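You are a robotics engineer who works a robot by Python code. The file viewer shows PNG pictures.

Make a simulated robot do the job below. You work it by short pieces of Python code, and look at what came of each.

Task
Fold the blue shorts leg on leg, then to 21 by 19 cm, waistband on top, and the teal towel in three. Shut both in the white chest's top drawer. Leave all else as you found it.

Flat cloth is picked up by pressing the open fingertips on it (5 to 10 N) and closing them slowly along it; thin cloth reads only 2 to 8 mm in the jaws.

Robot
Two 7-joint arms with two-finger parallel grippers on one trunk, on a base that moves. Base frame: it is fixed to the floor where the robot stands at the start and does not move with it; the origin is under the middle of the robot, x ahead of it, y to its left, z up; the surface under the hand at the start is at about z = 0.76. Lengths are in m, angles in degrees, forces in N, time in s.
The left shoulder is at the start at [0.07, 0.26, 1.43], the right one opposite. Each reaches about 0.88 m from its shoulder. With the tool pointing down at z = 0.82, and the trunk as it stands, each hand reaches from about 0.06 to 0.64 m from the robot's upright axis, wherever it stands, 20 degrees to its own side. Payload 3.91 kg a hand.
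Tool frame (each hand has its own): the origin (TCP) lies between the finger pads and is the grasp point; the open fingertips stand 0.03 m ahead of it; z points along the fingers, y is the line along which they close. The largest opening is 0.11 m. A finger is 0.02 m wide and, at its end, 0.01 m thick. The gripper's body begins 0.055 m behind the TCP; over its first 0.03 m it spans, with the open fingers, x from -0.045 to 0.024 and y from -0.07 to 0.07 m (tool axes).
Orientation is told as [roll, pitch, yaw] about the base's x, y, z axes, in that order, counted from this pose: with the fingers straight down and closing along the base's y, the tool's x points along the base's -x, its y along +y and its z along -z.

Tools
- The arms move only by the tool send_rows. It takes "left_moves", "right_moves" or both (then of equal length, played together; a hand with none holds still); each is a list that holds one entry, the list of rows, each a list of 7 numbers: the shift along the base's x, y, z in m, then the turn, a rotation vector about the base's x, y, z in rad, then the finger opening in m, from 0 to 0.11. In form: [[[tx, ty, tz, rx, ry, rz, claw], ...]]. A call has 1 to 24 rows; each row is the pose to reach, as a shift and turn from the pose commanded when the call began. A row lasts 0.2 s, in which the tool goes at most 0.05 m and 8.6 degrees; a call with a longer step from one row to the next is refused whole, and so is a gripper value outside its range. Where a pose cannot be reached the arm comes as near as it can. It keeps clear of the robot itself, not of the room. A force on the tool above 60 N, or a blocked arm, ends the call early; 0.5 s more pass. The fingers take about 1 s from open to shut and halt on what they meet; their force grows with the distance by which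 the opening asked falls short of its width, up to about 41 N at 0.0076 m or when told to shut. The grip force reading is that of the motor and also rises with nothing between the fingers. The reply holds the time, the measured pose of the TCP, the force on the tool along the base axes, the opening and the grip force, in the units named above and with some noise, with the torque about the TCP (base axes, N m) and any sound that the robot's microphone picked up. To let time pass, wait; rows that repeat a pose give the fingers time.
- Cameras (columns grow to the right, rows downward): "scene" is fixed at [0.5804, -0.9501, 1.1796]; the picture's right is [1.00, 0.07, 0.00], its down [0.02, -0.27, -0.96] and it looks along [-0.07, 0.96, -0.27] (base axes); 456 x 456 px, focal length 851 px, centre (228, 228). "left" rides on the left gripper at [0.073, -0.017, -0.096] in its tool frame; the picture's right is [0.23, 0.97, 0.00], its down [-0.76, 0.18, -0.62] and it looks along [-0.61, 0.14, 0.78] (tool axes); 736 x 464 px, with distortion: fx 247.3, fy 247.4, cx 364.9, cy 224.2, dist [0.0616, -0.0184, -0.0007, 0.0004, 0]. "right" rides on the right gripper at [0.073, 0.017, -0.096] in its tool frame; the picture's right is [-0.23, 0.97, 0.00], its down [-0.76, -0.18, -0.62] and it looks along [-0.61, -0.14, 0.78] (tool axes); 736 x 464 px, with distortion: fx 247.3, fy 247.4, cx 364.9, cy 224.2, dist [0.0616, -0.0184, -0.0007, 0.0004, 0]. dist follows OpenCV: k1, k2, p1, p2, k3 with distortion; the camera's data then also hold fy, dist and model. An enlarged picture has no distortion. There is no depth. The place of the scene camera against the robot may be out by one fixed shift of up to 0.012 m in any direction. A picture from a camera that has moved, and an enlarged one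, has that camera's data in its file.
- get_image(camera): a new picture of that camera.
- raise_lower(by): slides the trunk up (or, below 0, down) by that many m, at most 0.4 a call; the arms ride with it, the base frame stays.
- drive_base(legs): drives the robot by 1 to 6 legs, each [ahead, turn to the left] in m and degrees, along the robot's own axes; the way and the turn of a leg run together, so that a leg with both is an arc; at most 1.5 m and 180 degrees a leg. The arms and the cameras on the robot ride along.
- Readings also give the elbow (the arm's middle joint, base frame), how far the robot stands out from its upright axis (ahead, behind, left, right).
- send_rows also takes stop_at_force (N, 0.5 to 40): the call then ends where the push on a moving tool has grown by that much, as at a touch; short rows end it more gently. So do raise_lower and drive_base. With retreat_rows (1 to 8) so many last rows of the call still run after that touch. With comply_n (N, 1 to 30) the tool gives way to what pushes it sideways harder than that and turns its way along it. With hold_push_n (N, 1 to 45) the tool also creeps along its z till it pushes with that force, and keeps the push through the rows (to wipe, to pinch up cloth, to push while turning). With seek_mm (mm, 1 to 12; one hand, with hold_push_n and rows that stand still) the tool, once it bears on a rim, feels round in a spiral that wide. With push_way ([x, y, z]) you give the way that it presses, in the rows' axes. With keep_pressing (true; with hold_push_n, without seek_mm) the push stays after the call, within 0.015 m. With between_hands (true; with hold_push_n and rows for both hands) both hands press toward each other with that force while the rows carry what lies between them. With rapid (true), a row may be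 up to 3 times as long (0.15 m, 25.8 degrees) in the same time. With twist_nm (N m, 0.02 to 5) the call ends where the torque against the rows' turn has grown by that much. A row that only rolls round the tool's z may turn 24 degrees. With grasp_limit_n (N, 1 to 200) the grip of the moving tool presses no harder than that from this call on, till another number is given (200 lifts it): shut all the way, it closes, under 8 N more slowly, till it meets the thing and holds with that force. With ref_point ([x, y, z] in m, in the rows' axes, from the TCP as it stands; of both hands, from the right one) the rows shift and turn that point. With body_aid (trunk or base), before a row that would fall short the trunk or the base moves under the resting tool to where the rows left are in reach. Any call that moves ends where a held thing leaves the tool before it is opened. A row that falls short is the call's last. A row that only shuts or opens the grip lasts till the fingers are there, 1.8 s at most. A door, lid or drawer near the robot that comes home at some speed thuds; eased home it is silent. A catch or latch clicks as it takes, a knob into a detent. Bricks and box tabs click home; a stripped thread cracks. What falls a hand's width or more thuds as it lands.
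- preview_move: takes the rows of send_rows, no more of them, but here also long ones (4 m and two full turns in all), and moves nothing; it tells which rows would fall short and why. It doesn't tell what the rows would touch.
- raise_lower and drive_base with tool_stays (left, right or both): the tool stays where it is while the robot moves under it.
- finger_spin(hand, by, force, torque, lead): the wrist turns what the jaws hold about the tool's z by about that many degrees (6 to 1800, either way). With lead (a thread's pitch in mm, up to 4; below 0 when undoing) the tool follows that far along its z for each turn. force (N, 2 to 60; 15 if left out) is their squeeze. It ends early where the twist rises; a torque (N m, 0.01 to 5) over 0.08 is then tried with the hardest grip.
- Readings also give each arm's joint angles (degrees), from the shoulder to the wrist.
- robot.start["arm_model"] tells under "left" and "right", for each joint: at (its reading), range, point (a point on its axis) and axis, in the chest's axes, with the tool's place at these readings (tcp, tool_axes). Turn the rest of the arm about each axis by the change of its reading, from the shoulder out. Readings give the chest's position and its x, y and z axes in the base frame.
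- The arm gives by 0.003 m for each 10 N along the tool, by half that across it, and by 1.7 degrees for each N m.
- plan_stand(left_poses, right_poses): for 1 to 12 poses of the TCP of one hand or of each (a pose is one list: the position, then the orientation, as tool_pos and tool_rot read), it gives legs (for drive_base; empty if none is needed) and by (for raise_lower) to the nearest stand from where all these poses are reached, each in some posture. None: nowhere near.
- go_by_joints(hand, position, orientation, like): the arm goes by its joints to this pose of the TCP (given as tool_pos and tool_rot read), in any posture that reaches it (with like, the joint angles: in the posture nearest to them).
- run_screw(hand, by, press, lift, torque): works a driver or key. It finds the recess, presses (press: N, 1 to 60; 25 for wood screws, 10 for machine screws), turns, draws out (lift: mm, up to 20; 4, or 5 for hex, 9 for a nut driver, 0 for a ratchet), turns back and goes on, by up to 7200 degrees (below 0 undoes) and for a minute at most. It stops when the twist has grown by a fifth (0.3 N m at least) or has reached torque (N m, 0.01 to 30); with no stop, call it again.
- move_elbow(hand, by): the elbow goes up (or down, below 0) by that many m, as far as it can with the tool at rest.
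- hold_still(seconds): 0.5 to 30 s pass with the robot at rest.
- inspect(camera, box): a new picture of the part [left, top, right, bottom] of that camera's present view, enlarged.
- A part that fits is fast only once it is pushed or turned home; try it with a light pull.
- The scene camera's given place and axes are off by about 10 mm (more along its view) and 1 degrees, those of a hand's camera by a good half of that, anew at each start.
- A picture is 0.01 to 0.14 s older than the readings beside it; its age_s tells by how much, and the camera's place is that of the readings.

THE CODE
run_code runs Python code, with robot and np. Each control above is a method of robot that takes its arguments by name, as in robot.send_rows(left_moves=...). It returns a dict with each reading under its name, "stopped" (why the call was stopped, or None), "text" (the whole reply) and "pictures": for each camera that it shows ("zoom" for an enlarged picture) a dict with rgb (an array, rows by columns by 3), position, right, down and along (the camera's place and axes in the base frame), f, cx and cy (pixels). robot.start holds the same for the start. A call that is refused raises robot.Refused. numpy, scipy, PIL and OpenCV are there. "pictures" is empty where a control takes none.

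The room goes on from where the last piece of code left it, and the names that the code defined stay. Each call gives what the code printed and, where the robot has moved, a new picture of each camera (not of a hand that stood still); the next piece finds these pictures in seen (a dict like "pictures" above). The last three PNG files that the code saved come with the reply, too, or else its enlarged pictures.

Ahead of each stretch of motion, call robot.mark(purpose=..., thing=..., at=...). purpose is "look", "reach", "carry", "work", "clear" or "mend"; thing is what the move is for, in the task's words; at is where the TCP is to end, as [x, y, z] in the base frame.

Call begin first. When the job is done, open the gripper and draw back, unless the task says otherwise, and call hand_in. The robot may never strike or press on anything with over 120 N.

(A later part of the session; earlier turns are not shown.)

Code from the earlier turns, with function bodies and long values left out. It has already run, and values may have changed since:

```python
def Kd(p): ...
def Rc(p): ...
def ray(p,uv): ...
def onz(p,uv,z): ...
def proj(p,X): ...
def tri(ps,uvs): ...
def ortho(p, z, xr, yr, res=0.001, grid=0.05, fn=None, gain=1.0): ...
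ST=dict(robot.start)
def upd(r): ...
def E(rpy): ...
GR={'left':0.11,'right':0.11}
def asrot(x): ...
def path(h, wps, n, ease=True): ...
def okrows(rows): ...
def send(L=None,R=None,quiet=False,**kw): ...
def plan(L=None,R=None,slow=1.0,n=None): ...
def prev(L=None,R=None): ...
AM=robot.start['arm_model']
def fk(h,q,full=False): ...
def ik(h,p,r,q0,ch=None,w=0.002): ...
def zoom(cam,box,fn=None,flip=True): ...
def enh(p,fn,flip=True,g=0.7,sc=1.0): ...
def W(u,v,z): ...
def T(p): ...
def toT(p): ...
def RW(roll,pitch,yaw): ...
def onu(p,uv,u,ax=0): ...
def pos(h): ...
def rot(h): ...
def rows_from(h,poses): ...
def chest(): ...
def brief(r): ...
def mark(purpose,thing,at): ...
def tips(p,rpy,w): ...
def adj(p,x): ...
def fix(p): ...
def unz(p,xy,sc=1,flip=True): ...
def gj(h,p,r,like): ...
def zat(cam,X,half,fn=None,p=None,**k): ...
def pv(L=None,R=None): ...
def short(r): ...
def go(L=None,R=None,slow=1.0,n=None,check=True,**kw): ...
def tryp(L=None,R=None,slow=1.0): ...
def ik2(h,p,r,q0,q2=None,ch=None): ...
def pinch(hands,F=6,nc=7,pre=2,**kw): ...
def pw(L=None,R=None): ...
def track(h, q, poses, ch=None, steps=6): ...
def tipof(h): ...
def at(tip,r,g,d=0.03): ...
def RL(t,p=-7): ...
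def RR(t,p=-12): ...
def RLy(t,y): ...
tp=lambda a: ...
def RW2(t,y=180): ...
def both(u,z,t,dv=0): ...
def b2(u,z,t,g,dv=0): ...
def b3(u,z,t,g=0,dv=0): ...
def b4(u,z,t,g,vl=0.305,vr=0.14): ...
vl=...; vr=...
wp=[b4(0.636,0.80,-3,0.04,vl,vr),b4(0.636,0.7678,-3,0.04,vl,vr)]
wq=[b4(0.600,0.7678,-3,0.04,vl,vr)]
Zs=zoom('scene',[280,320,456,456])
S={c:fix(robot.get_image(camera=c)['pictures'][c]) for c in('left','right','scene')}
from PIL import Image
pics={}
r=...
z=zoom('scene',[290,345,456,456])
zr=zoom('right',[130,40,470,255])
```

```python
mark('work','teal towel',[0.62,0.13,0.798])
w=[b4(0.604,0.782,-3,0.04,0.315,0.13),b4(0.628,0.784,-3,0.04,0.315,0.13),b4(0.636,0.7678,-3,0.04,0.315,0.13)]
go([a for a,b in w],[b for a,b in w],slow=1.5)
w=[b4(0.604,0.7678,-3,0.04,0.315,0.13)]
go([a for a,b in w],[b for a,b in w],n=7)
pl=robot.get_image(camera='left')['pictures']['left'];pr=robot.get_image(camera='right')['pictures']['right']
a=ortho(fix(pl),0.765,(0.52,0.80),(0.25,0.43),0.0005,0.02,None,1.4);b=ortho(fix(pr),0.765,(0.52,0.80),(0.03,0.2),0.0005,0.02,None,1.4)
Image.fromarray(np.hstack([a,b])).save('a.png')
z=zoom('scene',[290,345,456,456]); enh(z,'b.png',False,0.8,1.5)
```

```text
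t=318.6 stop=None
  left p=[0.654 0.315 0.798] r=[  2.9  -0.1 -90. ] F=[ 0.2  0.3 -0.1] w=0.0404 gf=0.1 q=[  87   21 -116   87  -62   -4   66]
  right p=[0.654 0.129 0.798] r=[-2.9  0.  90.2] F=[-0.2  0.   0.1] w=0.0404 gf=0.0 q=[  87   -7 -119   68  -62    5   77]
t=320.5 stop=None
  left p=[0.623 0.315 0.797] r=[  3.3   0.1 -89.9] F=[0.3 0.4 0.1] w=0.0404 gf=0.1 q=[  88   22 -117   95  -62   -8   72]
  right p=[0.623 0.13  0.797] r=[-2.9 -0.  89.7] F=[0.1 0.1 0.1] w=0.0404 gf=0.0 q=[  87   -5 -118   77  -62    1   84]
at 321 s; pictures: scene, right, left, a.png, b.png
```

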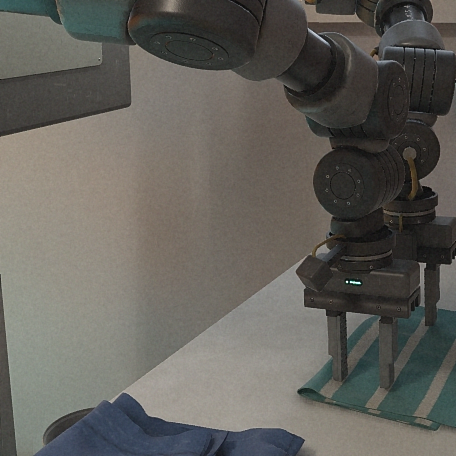

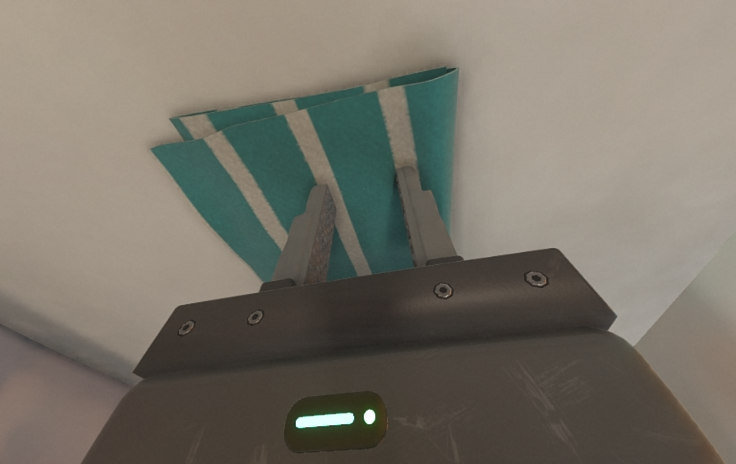

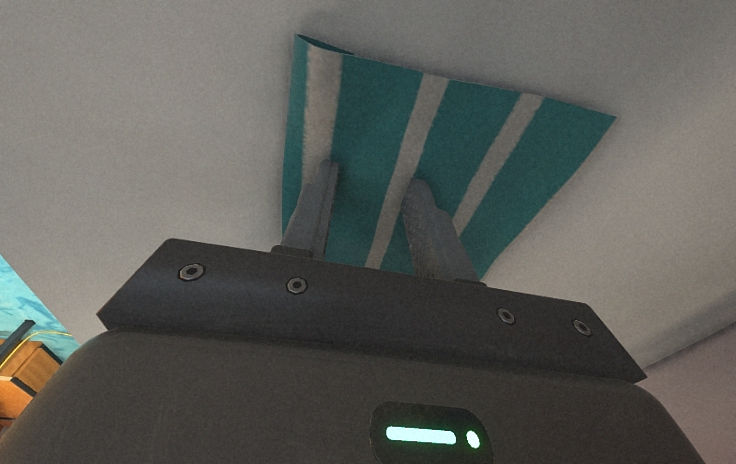

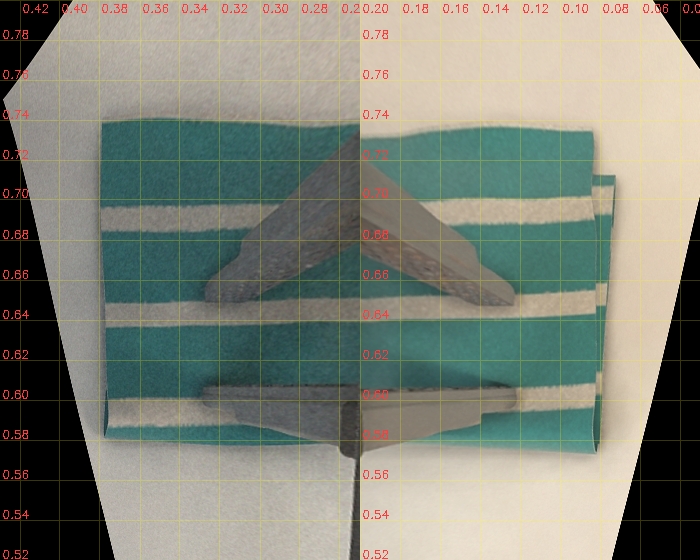

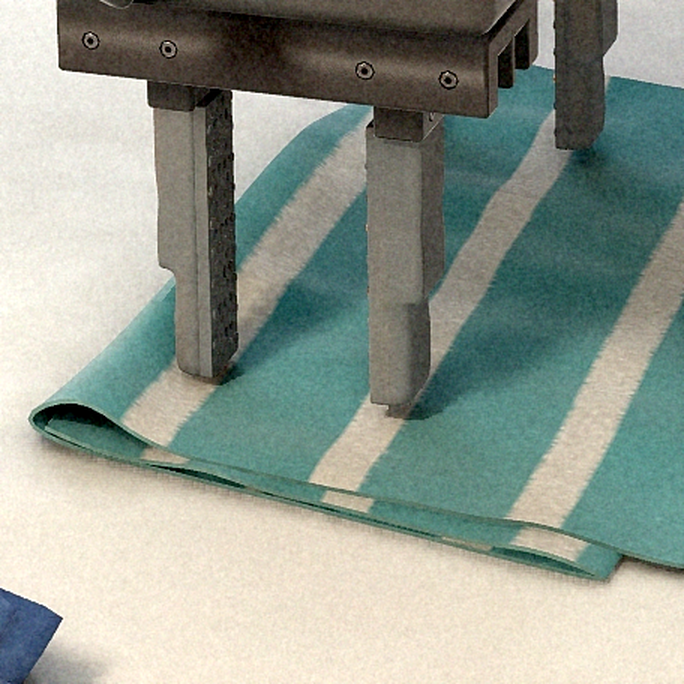

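```python
mark('work','teal towel',[0.605,0.13,0.796])
w=[b4(0.602,0.7664,-3,0.04,0.315,0.13),b4(0.588,0.7664,-3,0.04,0.315,0.13)]
go([a for a,b in w],[b for a,b in w],n=6)
def towelpic():
    pl=robot.get_image(camera='left')['pictures']['left'];pr=robot.get_image(camera='right')['pictures']['right']
    a=ortho(fix(pl),0.765,(0.52,0.80),(0.25,0.43),0.0005,0.02,None,1.4);b=ortho(fix(pr),0.765,(0.52,0.80),(0.03,0.2),0.0005,0.02,None,1.4)
    Image.fromarray(np.hstack([a,b])).save('a.png')
    z=zoom('scene',[280,345,446,456]); enh(z,'b.png',False,0.8,1.5)
towelpic()
```

```text
t=322.2 stop=None
  left p=[0.607 0.315 0.796] r=[  2.9  -0.1 -90.4] F=[-0.1  0.4 -0.1] w=0.0404 gf=0.0 q=[  88   23 -117   99  -62   -9   74]
  right p=[0.607 0.13  0.796] r=[-3.4 -0.2 90.1] F=[0.4 0.1 0.3] w=0.0404 gf=0.1 q=[  87   -4 -117   81  -63   -2   86]
at 322 s; pictures: scene, right, left, a.png, b.png
```

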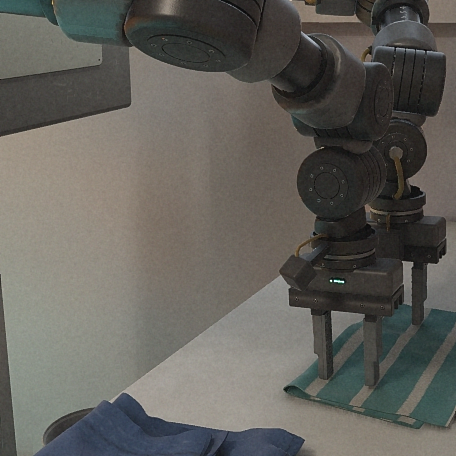

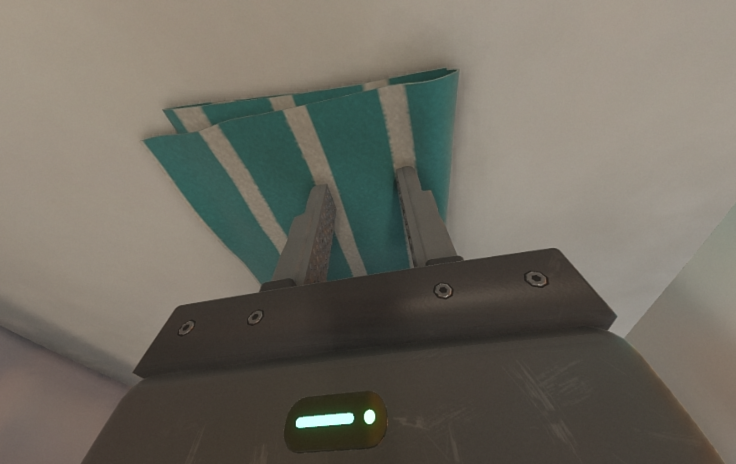

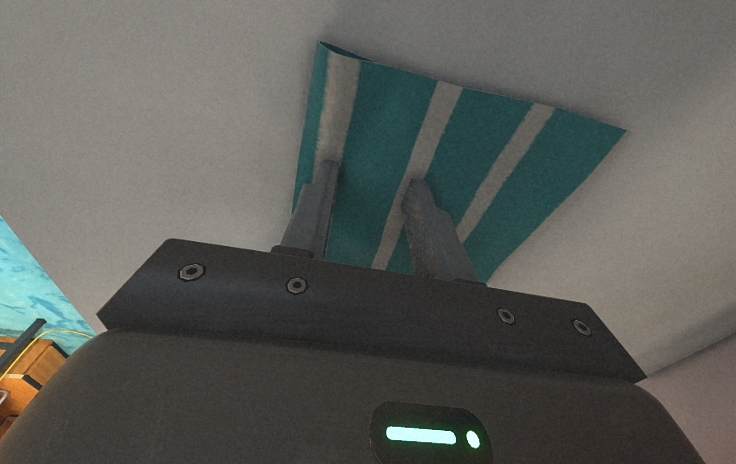

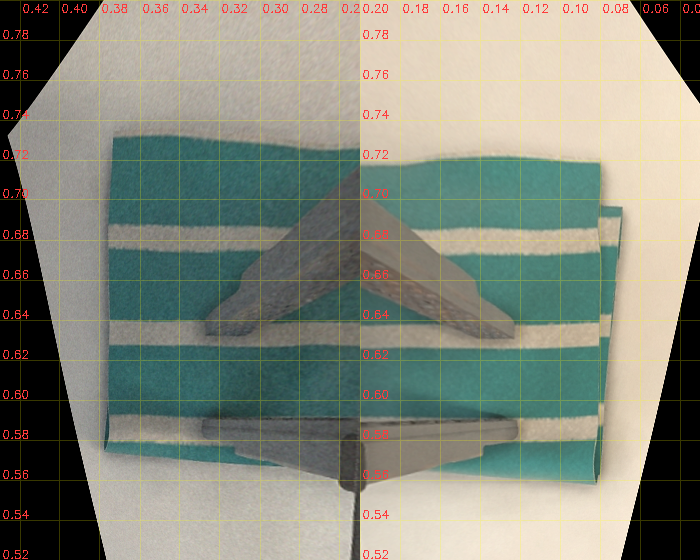

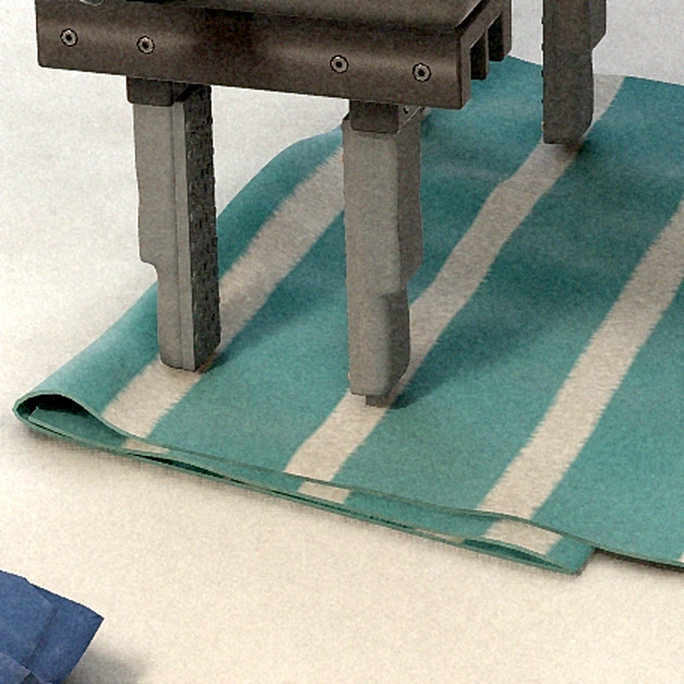

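```python
Lw=[at([0.607,0.315,0.80],RL(-3,0),0.04),at([0.56,0.33,0.90],RL(0,0),0.04)]
Rw=[at([0.607,0.128,0.80],RR(-3,0),0.04),at([0.57,0.05,0.88],RR(-5,0),0.04),at([0.50,-0.18,0.90],RR(-18,0),0.045),at([0.47,-0.38,0.84],RR(-42,0),0.05)]
tryp(Lw,Rw)
for t in(-60,-70,-80):
    print(t,pw(None,[Rw[-1],at([0.50,-0.41,0.69],RR(t,0),0.05),at([0.61,-0.41,0.65],RR(t,0),0.05),at([0.45,-0.41,0.65],RR(t,0),0.05),at([0.30,-0.41,0.65],RR(t,0),0.05)]))
```

```text
17 right hand would fall short: row 11, 12, 13, 14, 15, 16, 17 (row 11: joint 3, 4 at its end (1 is at the shoulder); short by 0.043 m and 4.0 degrees; another posture of the arm reaches the last pose; with body_aid the robot looks for a place from which the rows are in reach)
-60 ok
-70 ok
-80 ok
at 322 s; pictures: scene
```

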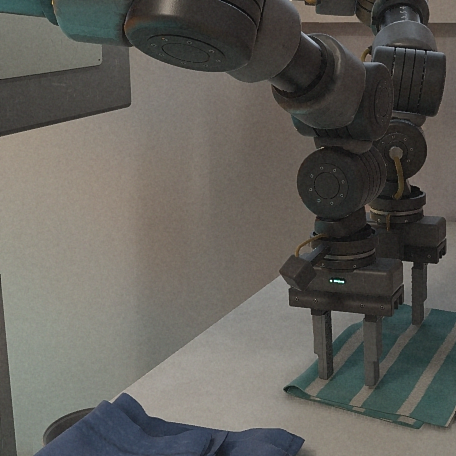

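```python
Rw=[at([0.607,0.128,0.80],RR(-3,0),0.04),at([0.60,0.04,0.865],RR(-3,0),0.04),at([0.59,-0.20,0.875],RR(-8,0),0.045),at([0.54,-0.37,0.83],RR(-25,0),0.05),at([0.50,-0.41,0.74],RR(-55,0),0.05)]
tryp(Lw,Rw)
for o in track('right',ST['right_joint angles'],Rw+[at([0.61,-0.41,0.65],RR(-70,0),0.05),at([0.30,-0.41,0.65],RR(-70,0),0.05)]): print(o)
print(AM['right']['range'])
```

```text
22 every row is in reach
(array([  91.,   -3., -115.,   85.,  -65.,   -0.,   89.]), 0.0, array([ 0.55, -0.08,  1.19]))
(array([  99.,   11., -112.,  103.,  -68.,    1.,   91.]), 0.0, array([ 0.55, -0.18,  1.25]))
(array([ 104.,   47., -119.,  117.,  -66.,   -7.,   68.]), 0.0, array([ 0.45, -0.39,  1.25]))
(array([  99.,   84., -124.,  120.,  -45.,  -24.,   27.]), 0.0, array([ 0.24, -0.51,  1.19]))
(array([  60.,   78., -145.,  106.,   54.,  -22.,  -12.]), 0.0, array([ 0.25, -0.5 ,  1.13]))
(array([  38.,   51., -133.,   60.,   66.,  -24.,   10.]), 0.0, array([ 0.32, -0.41,  0.99]))
(array([-25.,  55., -79.,  69.,  84.,   5., -14.]), 0.0, array([ 0.08, -0.43,  0.98]))
[[-66.0, 170.0], [-23.0, 147.0], [-147.0, 147.0], [2.0, 144.0], [-84.0, 84.0], [-115.0, 115.0], [-172.0, 172.0]]
at 322 s; pictures: scene
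```

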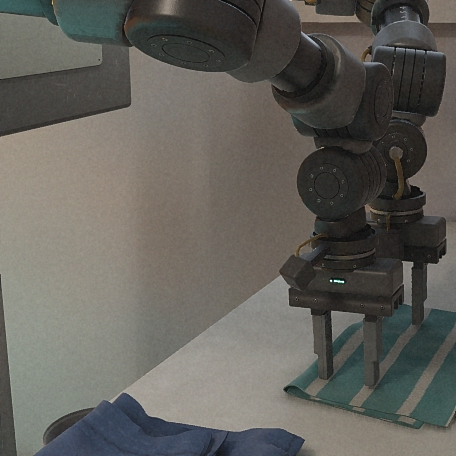

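```python
mark('reach',"white chest's top drawer",[0.475,-0.41,0.757])
go(Lw,Rw,slow=1.1)
p1=robot.get_image(camera='right')['pictures']['right']; enh(p1,'a.png',True,0.8,1.4)
```

```text
t=327.0 stop=None
  left p=[0.561 0.33  0.931] r=[  0.1   0.  -89.9] F=[-0.1  0.2  0.3] w=0.0404 gf=0.1 q=[ 105   29 -114  119  -70    4   88]
  right p=[ 0.475 -0.41   0.757] r=[-55.    0.   90.1] F=[-0.6  0.1  1. ] w=0.0503 gf=0.0 q=[  47   80 -129  106   50  -21  -14]
at 327 s; pictures: scene, right, left, a.png
```

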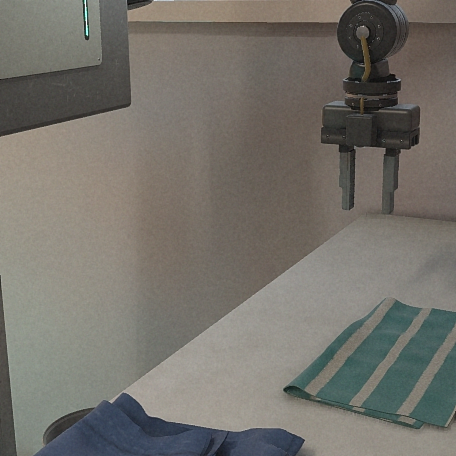

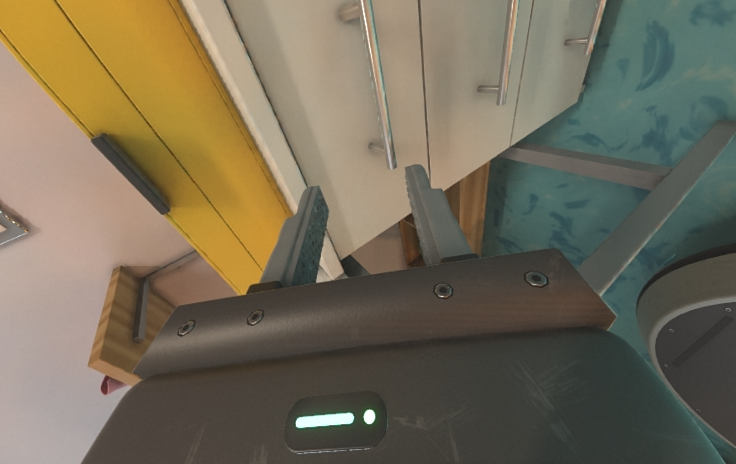

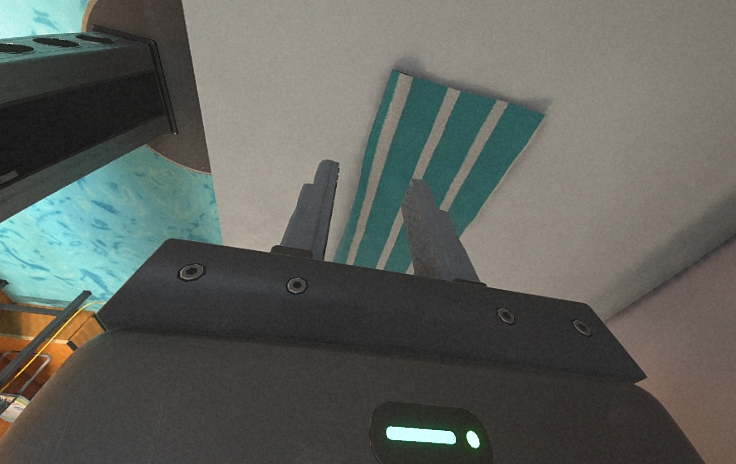

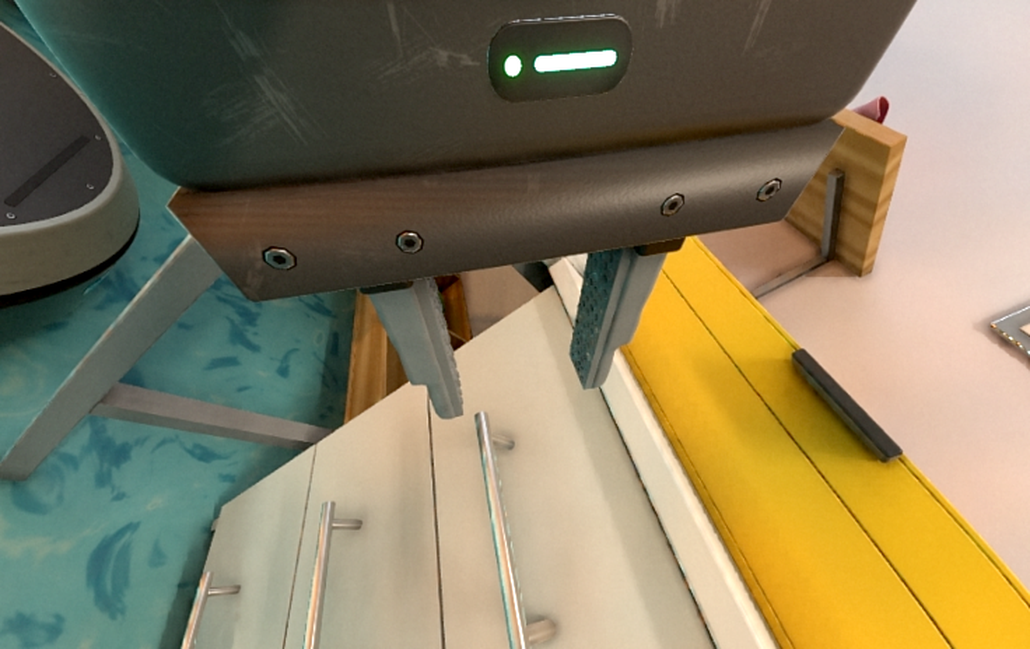

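```python
f1=fix(p1);print(f1['position'])
z1=zoom('right',[320,0,620,190]); Image.fromarray(z1['rgb']).save('a.png')
for u in(0.58,0.595,0.61,0.63):
    print(u,onu(f1,[[393,167],[365,0],[500,104],[588,55]],u).round(3).tolist())
for u in(0.62,0.635,0.65):
    print(u,onu(f1,[[341,259],[429,205],[510,146],[578,101],[372,148],[345,12]],u).round(3).tolist())
print(onz(f1,[[581,92],[728,123]],0.0))
```

```text
[ 0.388 -0.483  0.798]
0.58 [[0.58, -0.366, 0.66], [0.58, -0.493, 0.66], [0.58, -0.368, 0.488], [0.58, -0.366, 0.287]]
0.595 [[0.595, -0.356, 0.65], [0.595, -0.493, 0.649], [0.595, -0.359, 0.464], [0.595, -0.357, 0.247]]
0.61 [[0.61, -0.347, 0.639], [0.61, -0.494, 0.639], [0.61, -0.35, 0.44], [0.61, -0.348, 0.207]]
0.63 [[0.63, -0.335, 0.625], [0.63, -0.495, 0.624], [0.63, -0.338, 0.408], [0.63, -0.336, 0.154]]
0.62 [[0.62, -0.259, 0.738], [0.62, -0.251, 0.578], [0.62, -0.261, 0.382], [0.62, -0.261, 0.168], [0.62, -0.376, 0.656], [0.62, -0.491, 0.653]]
0.635 [[0.635, -0.244, 0.734], [0.635, -0.236, 0.564], [0.635, -0.247, 0.355], [0.635, -0.247, 0.128], [0.635, -0.369, 0.646], [0.635, -0.492, 0.644]]
0.65 [[0.65, -0.23, 0.73], [0.65, -0.221, 0.549], [0.65, -0.232, 0.328], [0.65, -0.233, 0.087], [0.65, -0.362, 0.637], [0.65, -0.492, 0.635]]
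[[ 0.681 -0.223  0.   ]
 [ 0.436 -0.176  0.   ]]
at 327 s; pictures: a.png
```

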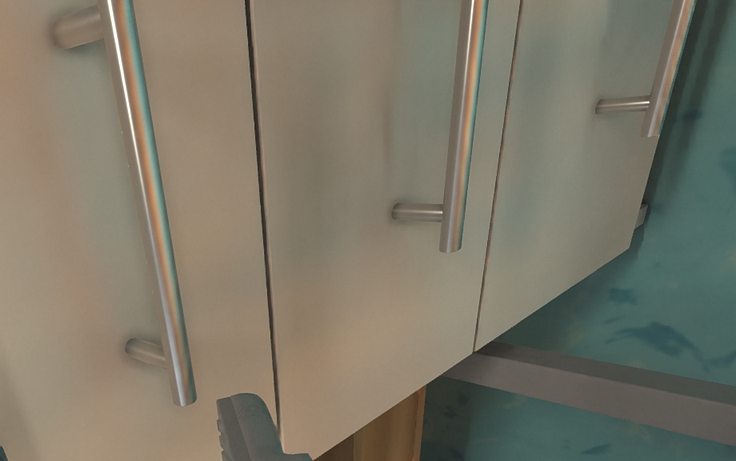

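```python
mark('reach',"white chest's top drawer",[0.527,-0.43,0.668])
go(None,[at([0.52,-0.425,0.685],RR(-66,0),0.05),at([0.555,-0.43,0.659],RR(-72,0),0.05)],slow=1.4)
p2=robot.get_image(camera='right')['pictures']['right'];f2=fix(p2)
z2=zoom('right',[250,0,600,220]); Image.fromarray(z2['rgb']).save('a.png');print(z2['rgb'].shape)
```

```text
t=328.4 stop=None
  left p=[0.56  0.33  0.931] r=[  0.2   0.  -89.9] F=[-0.2  0.3  0.1] w=0.0404 gf=0.0 q=[ 105   29 -114  119  -70    4   88]
  right p=[ 0.525 -0.43   0.669] r=[-71.9  -0.1  89.7] F=[-0.9 -0.2  1.2] w=0.0503 gf=0.0 q=[  25   57 -116   64   70  -15    2]
(461, 736, 3)
at 328 s; pictures: scene, right, a.png
```

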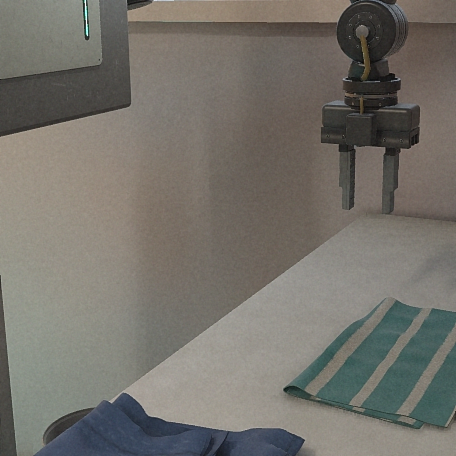

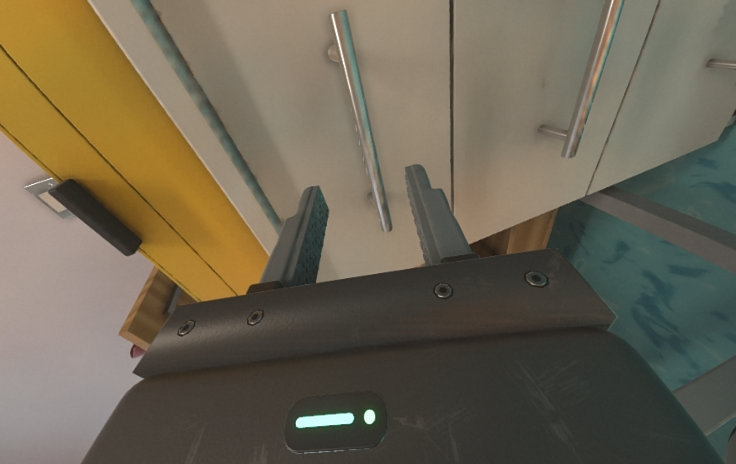

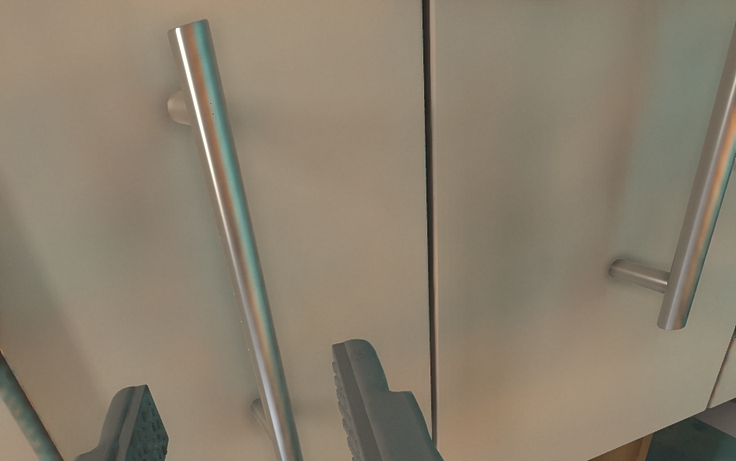

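```python
a,b=fix(z1),fix(z2)
print('bar left end',tri([f1,f2],[[393,167],[388,231]]))
print('bar2 left end',tri([a,b],[[451,250],[672,328]]))
print('post2 foot',tri([a,b],[[396,212],[615,268]]))
print('post1 L foot',tri([a,b],[[133,348],[258,407]]))
print('post1 R foot',tri([a,b],[[66,33],[181,107]]))
print('drawer 2/3 corner',tri([f1,f2],[[510,146],[586,196]]))
for u in(0.595,0.60,0.605,0.61): print(onu(b,[[188,25],[290,461]],u).round(3).tolist(),onu(f2,[[388,231]],u).round(3))
```

```text
bar left end (array([ 0.61 , -0.347,  0.639]), [0.0004208675309957499, 0.00042086753099576315])
bar2 left end (array([ 0.609, -0.349,  0.438]), [0.00020396413093984382, 0.00020396413093988768])
post2 foot (array([ 0.649, -0.367,  0.435]), [0.0005663113277711856, 0.0005663113277713645])
post1 L foot (array([ 0.649, -0.366,  0.638]), [0.000619293217288528, 0.0006192932172886463])
post1 R foot (array([ 0.646, -0.491,  0.639]), [0.00016533311317029912, 0.00016533311317028584])
drawer 2/3 corner (array([ 0.648, -0.234,  0.332]), [0.0003378072765512671, 0.00033780727655146085])
[[0.595, -0.509, 0.642], [0.595, -0.371, 0.643]] [[ 0.595 -0.359  0.642]]
[[0.6, -0.509, 0.641], [0.6, -0.367, 0.641]] [[ 0.6   -0.355  0.641]]
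[[0.605, -0.509, 0.64], [0.605, -0.363, 0.64]] [[ 0.605 -0.351  0.64 ]]
[[0.61, -0.51, 0.639], [0.61, -0.359, 0.639]] [[ 0.61  -0.346  0.639]]
at 328 s; pictures: none, as the robot has not moved
```

```python
rh=RR(-72,0);zt=asrot(rh).apply([0,0,-1]);print(zt)
bar=np.array([0.610,-0.4285,0.639]);tip=bar+0.019*zt
mark('reach',"white chest's top drawer",at(tip,rh,0.04)[0])
go(None,[at(tip,rh,0.04)],slow=2.5)
p,r_,_=at(tip,rh,0)
send(None,[(p,r_,0.0)],grasp_limit_n=200)
```

```text
[ 0.951 -0.    -0.309]
t=330.2 stop=None
  left p=[0.56  0.33  0.931] r=[  0.1   0.  -89.9] F=[-0.2  0.5  0.1] w=0.0404 gf=0.0 q=[ 105   29 -114  119  -70    4   88]
  right p=[ 0.6   -0.429  0.642] r=[-72.1  -0.1  89.9] F=[-0.9 -0.2  0.9] w=0.0393 gf=0.0 q=[  27   48 -111   45   59  -10   11]
t=331.6 stop=None
  left p=[0.561 0.329 0.931] r=[  0.1   0.  -89.9] F=[-0.1  0.6  0.2] w=0.0404 gf=0.0 q=[ 105   29 -114  119  -70    4   88]
  right p=[ 0.6   -0.429  0.641] r=[-72.    0.   89.9] F=[-1.7  1.4 -1.7] w=0.0115 gf=41.0 q=[  27   48 -111   45   59  -10   11]
at 332 s; pictures: scene, right
```

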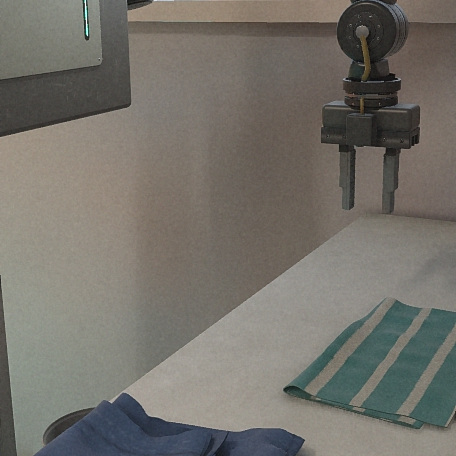

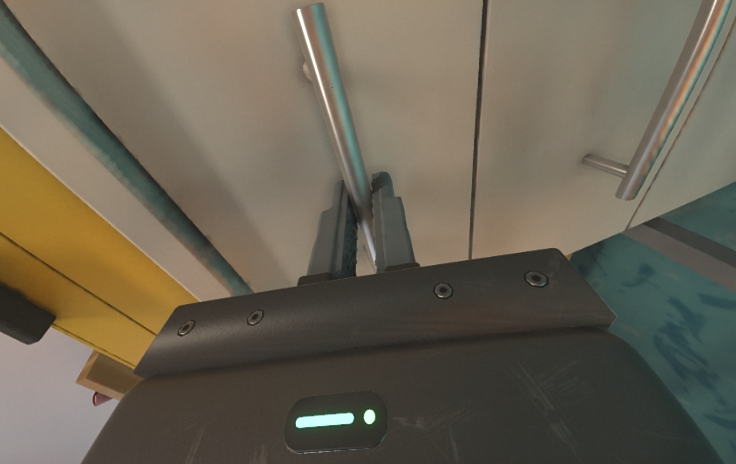

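```python
p0=pos('right');r0=rot('right')
print(pw(None,[(p0+[-d,0,0],r0,0.0) for d in np.arange(0.04,0.37,0.04)]))
mark('work',"white chest's top drawer",p0+[-0.28,0,0])
ds=[0.004,0.012,0.025,0.042,0.062,0.085,0.11,0.135,0.16,0.18,0.195,0.205]
r=send(None,[(p0+[-d,0,0],r0,0.0) for d in ds],comply_n=10);print(r['text'][:900])
```

```text
ok
t=334.5 stop=None
  left p=[0.562 0.329 0.93 ] r=[ -0.    0.1 -89.9] F=[-0.2  0.3 -0.1] w=0.0404 gf=0.2 q=[ 105   29 -114  119  -70    4   88]
  right p=[ 0.402 -0.428  0.641] r=[-72.1   0.1  89.8] F=[12.7  1.7 -9.6] w=0.0115 gf=41.1 q=[   5   54 -109   58   83  -12   -1]
clock: 334.5
left_tool_pos: [0.6428, 0.1036, 0.9299]
left_tool_rot: [0.0, 0.1, -111.1]
left_force: [-0.1, 0.4, -0.1]
left_moment: [-0.05, 0.0, -0.01]
left_grip_width: 0.0404
left_gripper_force: 0.2
left_joint angles: [104.9, 28.9, -113.6, 118.6, -69.6, 3.7, 87.6]
left_elbow: [0.672, 0.325, 1.276]
right_tool_pos: [0.2203, -0.5446, 0.6406]
right_tool_rot: [-72.1, 0.1, 68.6]
right_force: [12.5, -3.0, -9.6]
right_moment: [0.07, 0.04, -0.06]
right_grip_width: 0.0115
right_gripper_force: 41.1
right_joint angles: [4.9, 53.8, -108.9, 57.9, 83.2, -11.7, -1.3]
right_elbow: [0.022, -0.461, 0.953]
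right joints allow a turn about the tool's z of: [180.0, -170.0]
trunk travel left (down, up): [-0.71, 0.23]
robot x, y, heading: [0.1441, 0.0795, -21.1]
stands out: [0.52, 0.28, 0.49, 0.66]
chest position: [0.1437, 0.0779, 1.1999]
chest axes: [[0.9337, -0.3579, -0.002], [0.358, 0.9337, 0.0016], [0.0013, -
at 334 s; pictures: scene, right
```

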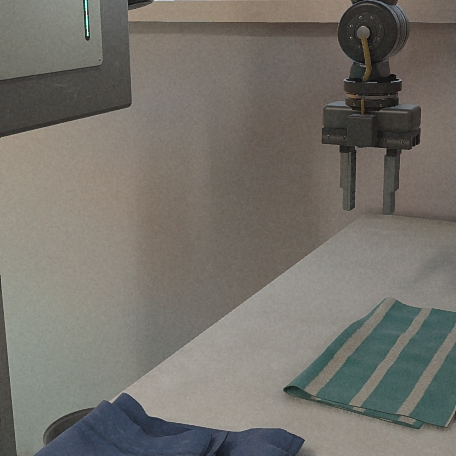

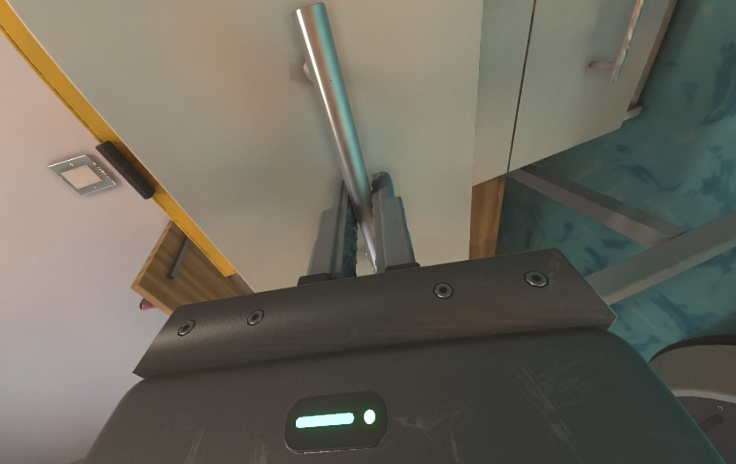

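```python
p0=pos('right');r0=rot('right')
mark('work',"white chest's top drawer",p0+[-0.11,0,0])
ds=np.arange(1,17)*0.01
r=send(None,[(p0+[-0.004-d,0,-0.0015],r0,0.0) for d in ds],stop_at_force=10,comply_n=8)
```

```text
t=336.9 stop=stopped in row 5 (right hand): the force on the tool changed by as much as was asked; the commanded pose now lies on the row's line, as far along as the tool got
  left p=[0.56  0.329 0.931] r=[  0.2   0.  -90. ] F=[ 0.4  0.5 -0.1] w=0.0404 gf=0.0 q=[ 105   29 -114  119  -70    4   88]
  right p=[ 0.358 -0.428  0.64 ] r=[-73.5  -0.   89.9] F=[-8.4  2.8  1.3] w=0.0115 gf=41.5 q=[ -7  52 -94  56  84  -3  -3]
at 337 s; pictures: scene, right
```

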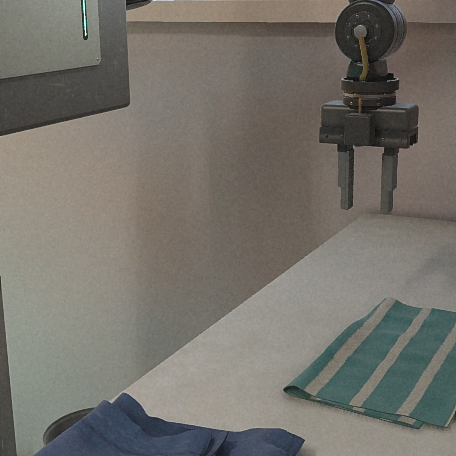

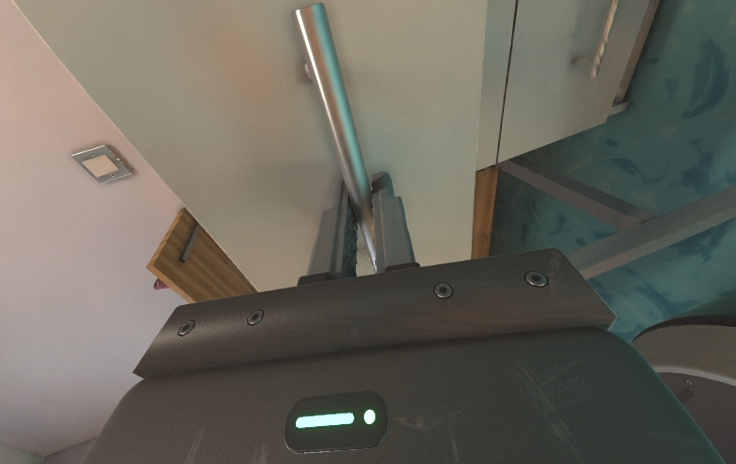

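```python
p0=pos('right');r0=rot('right');barp=p0+r0.apply([0,0,-0.011])
L_=[]
for i,d in enumerate(np.arange(1,13)*0.01):
    t=max(-73.5+0.0,min(-64,-73.5+1.5*(i+1)));rr=RR(t,0)
    L_.append((barp+[-d,0,0]-asrot(rr).apply([0,0,-0.011]),rr,0.0))
print(pw(None,L_))
r=send(None,L_,stop_at_force=32)
```

```text
ok
t=342.2 stop=None
  left p=[0.562 0.331 0.929] r=[  0.    0.  -89.8] F=[ 0.   0.2 -0.2] w=0.0404 gf=0.1 q=[ 105   29 -114  119  -70    4   88]
  right p=[ 0.256 -0.428  0.642] r=[-64.8   0.   89.9] F=[24.6  6.6  0.9] w=0.0117 gf=40.8 q=[-27  55 -76  66  79   6 -11]
at 342 s; pictures: scene, right
```

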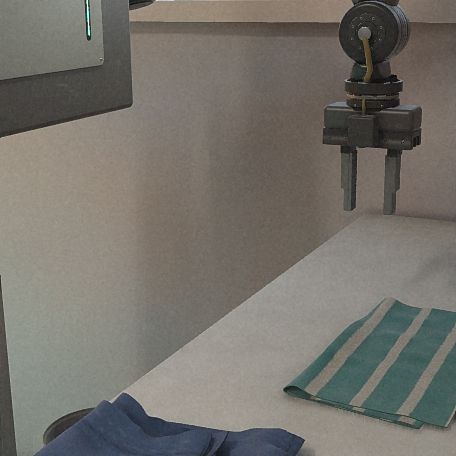

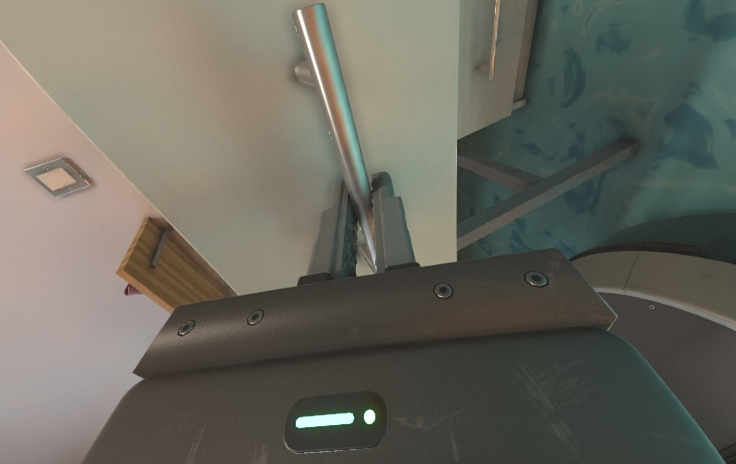

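```python
p0=pos('right');r0=rot('right')
mark('clear',"white chest's top drawer",[0.44,-0.41,0.89])
send(None,[(p0+[0.007,0,0],r0,0.0),(p0+[0.010,0,0],r0,0.02),(p0+[0.010,0,0],r0,0.04)])
Rw=[at([0.25,-0.43,0.648],RR(-62,0),0.04),at([0.24,-0.44,0.72],RR(-48,0),0.04),at([0.29,-0.45,0.80],RR(-25,0),0.04),at([0.45,-0.43,0.86],RR(0,0),0.04)]
tryp(None,Rw)
for o in track('right',ST['right_joint angles'],Rw): print(o)
```

```text
t=343.5 stop=None
  left p=[0.56  0.331 0.93 ] r=[  0.2   0.  -89.9] F=[ 0.6 -0.2 -0.2] w=0.0404 gf=0.1 q=[ 105   29 -114  119  -70    4   88]
  right p=[ 0.252 -0.428  0.642] r=[-64.3   0.2  90. ] F=[-0.8 -0.4  1.1] w=0.0398 gf=0.1 q=[-30  56 -70  68  76   8 -13]
12 every row is in reach
(array([-34.,  59., -72.,  73.,  79.,   7., -14.]), 0.0, array([ 0.06, -0.44,  1.01]))
(array([-40.,  80., -77., 102.,  75.,  -4., -21.]), 0.0, array([ 0.12, -0.5 ,  1.12]))
(array([-41., 112., -71., 125.,  50., -15.,  -6.]), 0.0, array([ 0.26, -0.5 ,  1.28]))
(array([-50., 147., -36., 116.,   9.,   7.,  45.]), 0.0, array([ 0.43, -0.35,  1.38]))
at 343 s; pictures: scene, right
```

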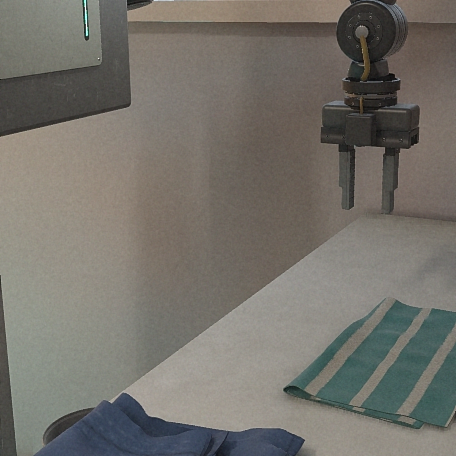

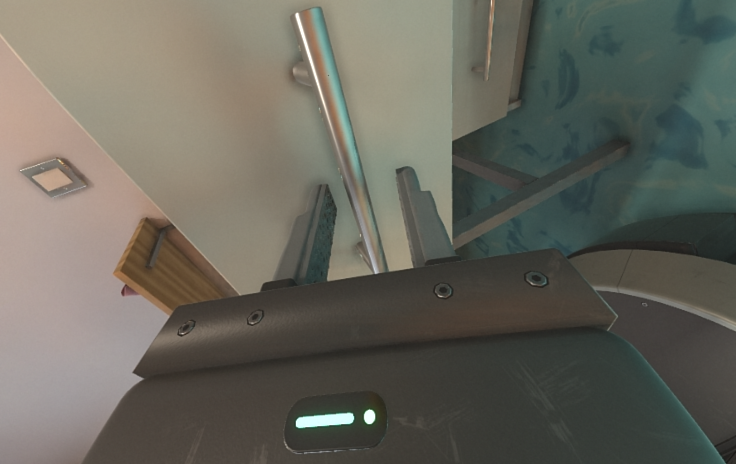

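```python
A0=[at([0.25,-0.43,0.648],RR(-62,0),0.04),at([0.24,-0.44,0.71],RR(-52,0),0.04),at([0.29,-0.45,0.775],RR(-40,0),0.04),at([0.40,-0.44,0.80],RR(-20,0),0.04)]
def RY(y,t=0,tu=0): return E([t,0,0])*E([0,tu,0])*E([0,0,y])
B0=[at([0.47,-0.40,0.82],RY(135,10,-5),0.05),at([0.52,-0.33,0.83],RY(180,25),0.06),at([0.53,-0.21,0.80],RW2(45),0.06),at([0.53,-0.165,0.765],RW2(45),0.06)]
C0=[at([0.53,-0.18,0.88],RW2(20),0.0),at([0.53,-0.22,0.95],RW2(0),0.0),at([0.52,-0.29,0.90],RW2(0),0.0),at([0.52,-0.29,0.73],RW2(0),0.0),at([0.52,-0.38,0.65],RW2(10),0.0),at([0.52,-0.47,0.57],RW2(25),0.0)]
D0=[at([0.52,-0.45,0.80],RW2(10),0.0),at([0.52,-0.2,0.86],RW2(0),0.0),at([0.62,0.1,0.85],RW2(0),0.0)]
print(pv(None,A0+B0+C0+D0))
for w,o in zip(A0+B0+C0+D0,track('right',ST['right_joint angles'],A0+B0+C0+D0)): print(w[0].round(2),o)
```

```text
right hand would fall short: row 7, 8, 9, 12, 13, 14, 15, 17 (row 7: joint 1 at its end (1 is at the shoulder); short by 0.038 m and 6.0 degrees; another posture of the arm reaches the last pose; with body_aid the robot looks for a place from which the rows are in reach)
[ 0.22 -0.43  0.66] (array([-34.,  59., -72.,  73.,  79.,   7., -14.]), 0.0, array([ 0.06, -0.44,  1.01]))
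[ 0.22 -0.44  0.73] (array([-40.,  75., -76.,  96.,  78.,  -1., -21.]), 0.0, array([ 0.1 , -0.49,  1.1 ]))
[ 0.27 -0.45  0.8 ] (array([-39.,  97., -75., 117.,  66., -10., -17.]), 0.0, array([ 0.19, -0.51,  1.21]))
[ 0.39 -0.44  0.83] (array([-44., 121., -43., 122.,  21., -17.,  18.]), 0.0, array([ 0.32, -0.47,  1.31]))
[ 0.47 -0.41  0.85] (array([-54., 139., -30., 111.,  15.,   9.,  -2.]), 0.0, array([ 0.42, -0.39,  1.34]))
[ 0.52 -0.34  0.86] (array([-61., 144., -24., 102.,  26.,  27., -34.]), 0.0, array([ 0.45, -0.37,  1.32]))
[ 0.53 -0.23  0.82] (array([-66., 131.,   1., 107.,  13.,  27., -38.]), 0.024, array([ 0.41, -0.42,  1.27]))
[ 0.53 -0.19  0.79] (array([-66., 137.,   0., 113.,  14.,  17., -35.]), 0.058, array([ 0.44, -0.39,  1.28]))
[ 0.53 -0.19  0.91] (array([-51., 147.,   3., 122.,  -4.,  11., -24.]), 0.0, array([ 0.44, -0.34,  1.37]))
[ 0.53 -0.22  0.98] (array([-42., 147.,  18., 127., -37.,  11., -16.]), 0.0, array([ 0.41, -0.33,  1.42]))
[ 0.52 -0.29  0.93] (array([-45., 138.,  10., 123., -36.,   6., -29.]), 0.0, array([ 0.4 , -0.38,  1.38]))
[ 0.52 -0.29  0.76] (array([-66., 145.,  -0., 114., -11.,  -5., -32.]), 0.044, array([ 0.47, -0.35,  1.3 ]))
[ 0.52 -0.39  0.68] (array([-66., 121.,  -0., 103.,  -9.,   4., -55.]), 0.098, array([ 0.37, -0.46,  1.25]))
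[ 0.52 -0.48  0.6 ] (array([-66., 107.,  -0.,  92.,  -7.,  14., -68.]), 0.168, array([ 0.29, -0.5 ,  1.22]))
[ 0.52 -0.46  0.83] (array([-59., 126.,  -5.,  91., -15.,  25., -55.]), 0.0, array([ 0.38, -0.44,  1.29]))
[ 0.52 -0.2   0.89] (array([-58., 147.,  23., 126., -37.,  -2., -14.]), 0.0, array([ 0.47, -0.33,  1.35]))
[0.62 0.1  0.88] (array([-66., 147.,  50., 121., -30.,   0.,  -7.]), 0.141, array([ 0.48, -0.32,  1.32]))
at 343 s; pictures: scene
```

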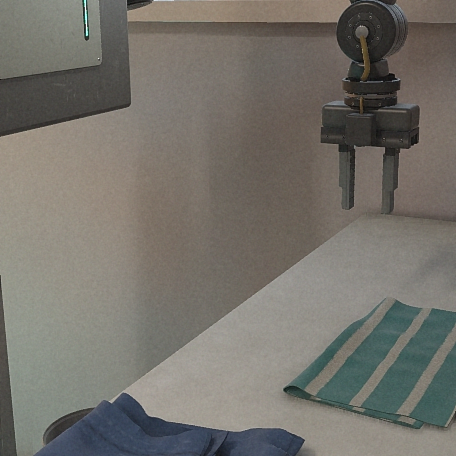

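```python
c_,A_=chest();print(c_)
def trk(q,wps,dz):
    o=track('right',q,wps,ch=(c_+[0,0,dz],A_))
    for w,x in zip(wps,o): print('  ',(w[0]+asrot(w[1]).apply([0,0,-0.03])).round(2),x)
    return o[-1][0]
q=trk(ST['right_joint angles'],[at([0.25,-0.43,0.648],RR(-62,0),0.04)],0)
print('up');q=trk(q,[at([0.33,-0.43,0.83],RR(-45,0),0.04),at([0.45,-0.43,0.84],RR(-10,0),0.04)]+B0[1:]+C0[:2]+[at([0.52,-0.29,0.97],RW2(0),0.0)],0.17)
print('down');q=trk(q,C0[3:]+[at([0.52,-0.48,0.60],RW2(10),0.0)],-0.07)
print('up');q=trk(q,[at([0.52,-0.48,0.84],RW2(10),0.0)]+D0[1:]+[at([0.64,0.11,0.765],RR(0,0),0.0),at([0.5,-0.18,0.765],RR(0,0),0.0),at([0.5,-0.23,0.8],RW2(45),0.0),at([0.5,-0.17,0.765],RW2(45),0.0),at([0.48,-0.15,0.95],RW2(0),0.0),at([0.41,-0.28,1.06],RW2(0),0.0)],0.17)
print('down');q=trk(q,[at([0.41,-0.28,0.82],RW2(0),0.0),at([0.41,-0.43,0.70],RW2(0),0.0),at([0.41,-0.53,0.575],RW2(0),0.0)],-0.07)
```

```text
[0.103 0.126 1.2  ]
   [ 0.25 -0.43  0.65] (array([-34.,  59., -72.,  73.,  79.,   7., -14.]), 0.0, array([ 0.06, -0.44,  1.01]))
up
   [ 0.33 -0.43  0.83] (array([-24.,  77., -72.,  99.,  52., -10., -19.]), 0.0, array([ 0.14, -0.5 ,  1.26]))
   [ 0.45 -0.43  0.84] (array([ 15.,  77., -54.,  98., -43., -19.,   7.]), 0.0, array([ 0.22, -0.5 ,  1.27]))
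   [ 0.52 -0.33  0.83] (array([ 40.,  62., -67.,  74., -60.,  11., -86.]), 0.0, array([ 0.32, -0.45,  1.22]))
   [ 0.53 -0.21  0.8 ] (array([ 35.,  50., -66.,  64., -55.,  26., -89.]), 0.0, array([ 0.34, -0.41,  1.16]))
   [ 0.53 -0.16  0.76] (array([ 33.,  44., -66.,  62., -52.,  23., -89.]), 0.0, array([ 0.35, -0.38,  1.13]))
   [ 0.53 -0.18  0.88] (array([ 43.,  55., -64., 101., -68., -11., -56.]), 0.0, array([ 0.35, -0.43,  1.2 ]))
   [ 0.53 -0.22  0.95] (array([ 68.,  53., -84., 113., -84., -17., -31.]), 0.0, array([ 0.41, -0.42,  1.28]))
   [ 0.52 -0.29  0.97] (array([ 69.,  63., -82., 112., -83., -13., -42.]), 0.0, array([ 0.36, -0.46,  1.3 ]))
down
   [ 0.52 -0.29  0.73] (array([ 68.,  63., -82., 112., -83., -13., -42.]), 0.0, array([ 0.36, -0.46,  1.06]))
   [ 0.52 -0.38  0.65] (array([ 58.,  69., -84.,  88., -62.,  -0., -74.]), 0.0, array([ 0.31, -0.48,  1.05]))
   [ 0.52 -0.47  0.57] (array([  56.,   52., -110.,   30.,  -49.,   50., -100.]), 0.0, array([ 0.38, -0.41,  0.98]))
   [ 0.52 -0.48  0.6 ] (array([ 60.,  65., -99.,  61., -52.,  16., -91.]), 0.0, array([ 0.34, -0.46,  1.03]))
up
   [ 0.52 -0.48  0.84] (array([ 60.,  65., -99.,  61., -52.,  16., -91.]), 0.0, array([ 0.34, -0.46,  1.27]))
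   [ 0.52 -0.2   0.86] (array([ 63.,  48., -96., 104., -68., -24., -37.]), 0.0, array([ 0.42, -0.39,  1.24]))
   [0.62 0.1  0.85] (array([ 67.,  -0., -97.,  61., -73., -17., -30.]), 0.0, array([ 0.52, -0.1 ,  1.22]))
   [0.64 0.11 0.76] (array([ 54., -12., -76.,  22., -61., -30.,  21.]), 0.0, array([ 0.47, -0.03,  1.16]))
   [ 0.5  -0.18  0.76] (array([ 37.,  42., -70.,  90., -68., -37.,  35.]), 0.0, array([ 0.36, -0.36,  1.13]))
   [ 0.5  -0.23  0.8 ] (array([ 40.,  57., -84.,  72., -39.,  32., -80.]), 0.0, array([ 0.33, -0.43,  1.19]))
   [ 0.5  -0.17  0.76] (array([ 37.,  50., -84.,  71., -35.,  26., -78.]), 0.0, array([ 0.34, -0.41,  1.16]))
   [ 0.48 -0.15  0.95] (array([ 72.,  45., -94., 126., -84., -20.,  -9.]), 0.0, array([ 0.45, -0.38,  1.28]))
   [ 0.41 -0.28  1.06] (array([ 111.,   73., -120.,  144.,  -79.,   -5.,  -20.]), 0.0, array([ 0.31, -0.49,  1.4 ]))
down
   [ 0.41 -0.28  0.82] (array([ 113.,   72., -123.,  144.,  -78.,   -5.,  -20.]), 0.0, array([ 0.31, -0.49,  1.17]))
   [ 0.41 -0.43  0.7 ] (array([ 100.,   86., -132.,  111.,  -60.,  -10.,  -68.]), 0.0, array([ 0.23, -0.51,  1.12]))
   [ 0.41 -0.53  0.57] (array([  75.,   73., -139.,   78.,  -27.,    6.,  -79.]), 0.0, array([ 0.29, -0.49,  1.07]))
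at 343 s; pictures: none, as the robot has not moved
```

```python
mark('clear',"white chest's top drawer",[0.215,-0.43,0.83])
go(None,[at([0.24,-0.43,0.648],RR(-62,0),0.04)],slow=2)
brief(upd(robot.raise_lower(by=0.17)))
mark('reach',"blue shorts",[0.445,-0.43,0.87])
go(None,[at([0.33,-0.43,0.83],RR(-45,0),0.04),at([0.45,-0.43,0.84],RR(-10,0),0.04)],slow=1.2)
p3=robot.get_image(camera='right')['pictures']['right'];f3=fix(p3); enh(p3,'a.png',True,0.8,1.4)
```

```text
t=345.0 stop=None
  left p=[0.56  0.331 0.93 ] r=[  0.1   0.  -89.9] F=[0.2 0.2 0.2] w=0.0404 gf=0.0 q=[ 105   29 -114  119  -70    4   88]
  right p=[ 0.212 -0.429  0.661] r=[-61.9  -0.2  89.9] F=[-0.9 -0.   1.1] w=0.0398 gf=0.2 q=[-40  57 -63  73  75  11 -16]
t=347.8 stop=None
  left p=[0.561 0.33  1.1  ] r=[  0.1   0.  -89.9] F=[0.1 0.3 0. ] w=0.0404 gf=0.1 q=[ 105   29 -114  119  -70    4   88]
  right p=[ 0.213 -0.43   0.83 ] r=[-61.9  -0.2  89.9] F=[-1.  -0.3  0.7] w=0.0398 gf=0.2 q=[-40  57 -63  73  75  11 -16]
t=349.9 stop=None
  left p=[0.56  0.33  1.101] r=[  0.2   0.  -89.9] F=[0.5 0.2 0. ] w=0.0404 gf=0.0 q=[ 105   29 -114  119  -70    4   88]
  right p=[ 0.445 -0.43   0.871] r=[-9.8 -0.1 90. ] F=[-0.4  0.3  0.2] w=0.0398 gf=0.1 q=[  6  76 -42  98 -47 -20   5]
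at 350 s; pictures: scene, right, left, a.png
```

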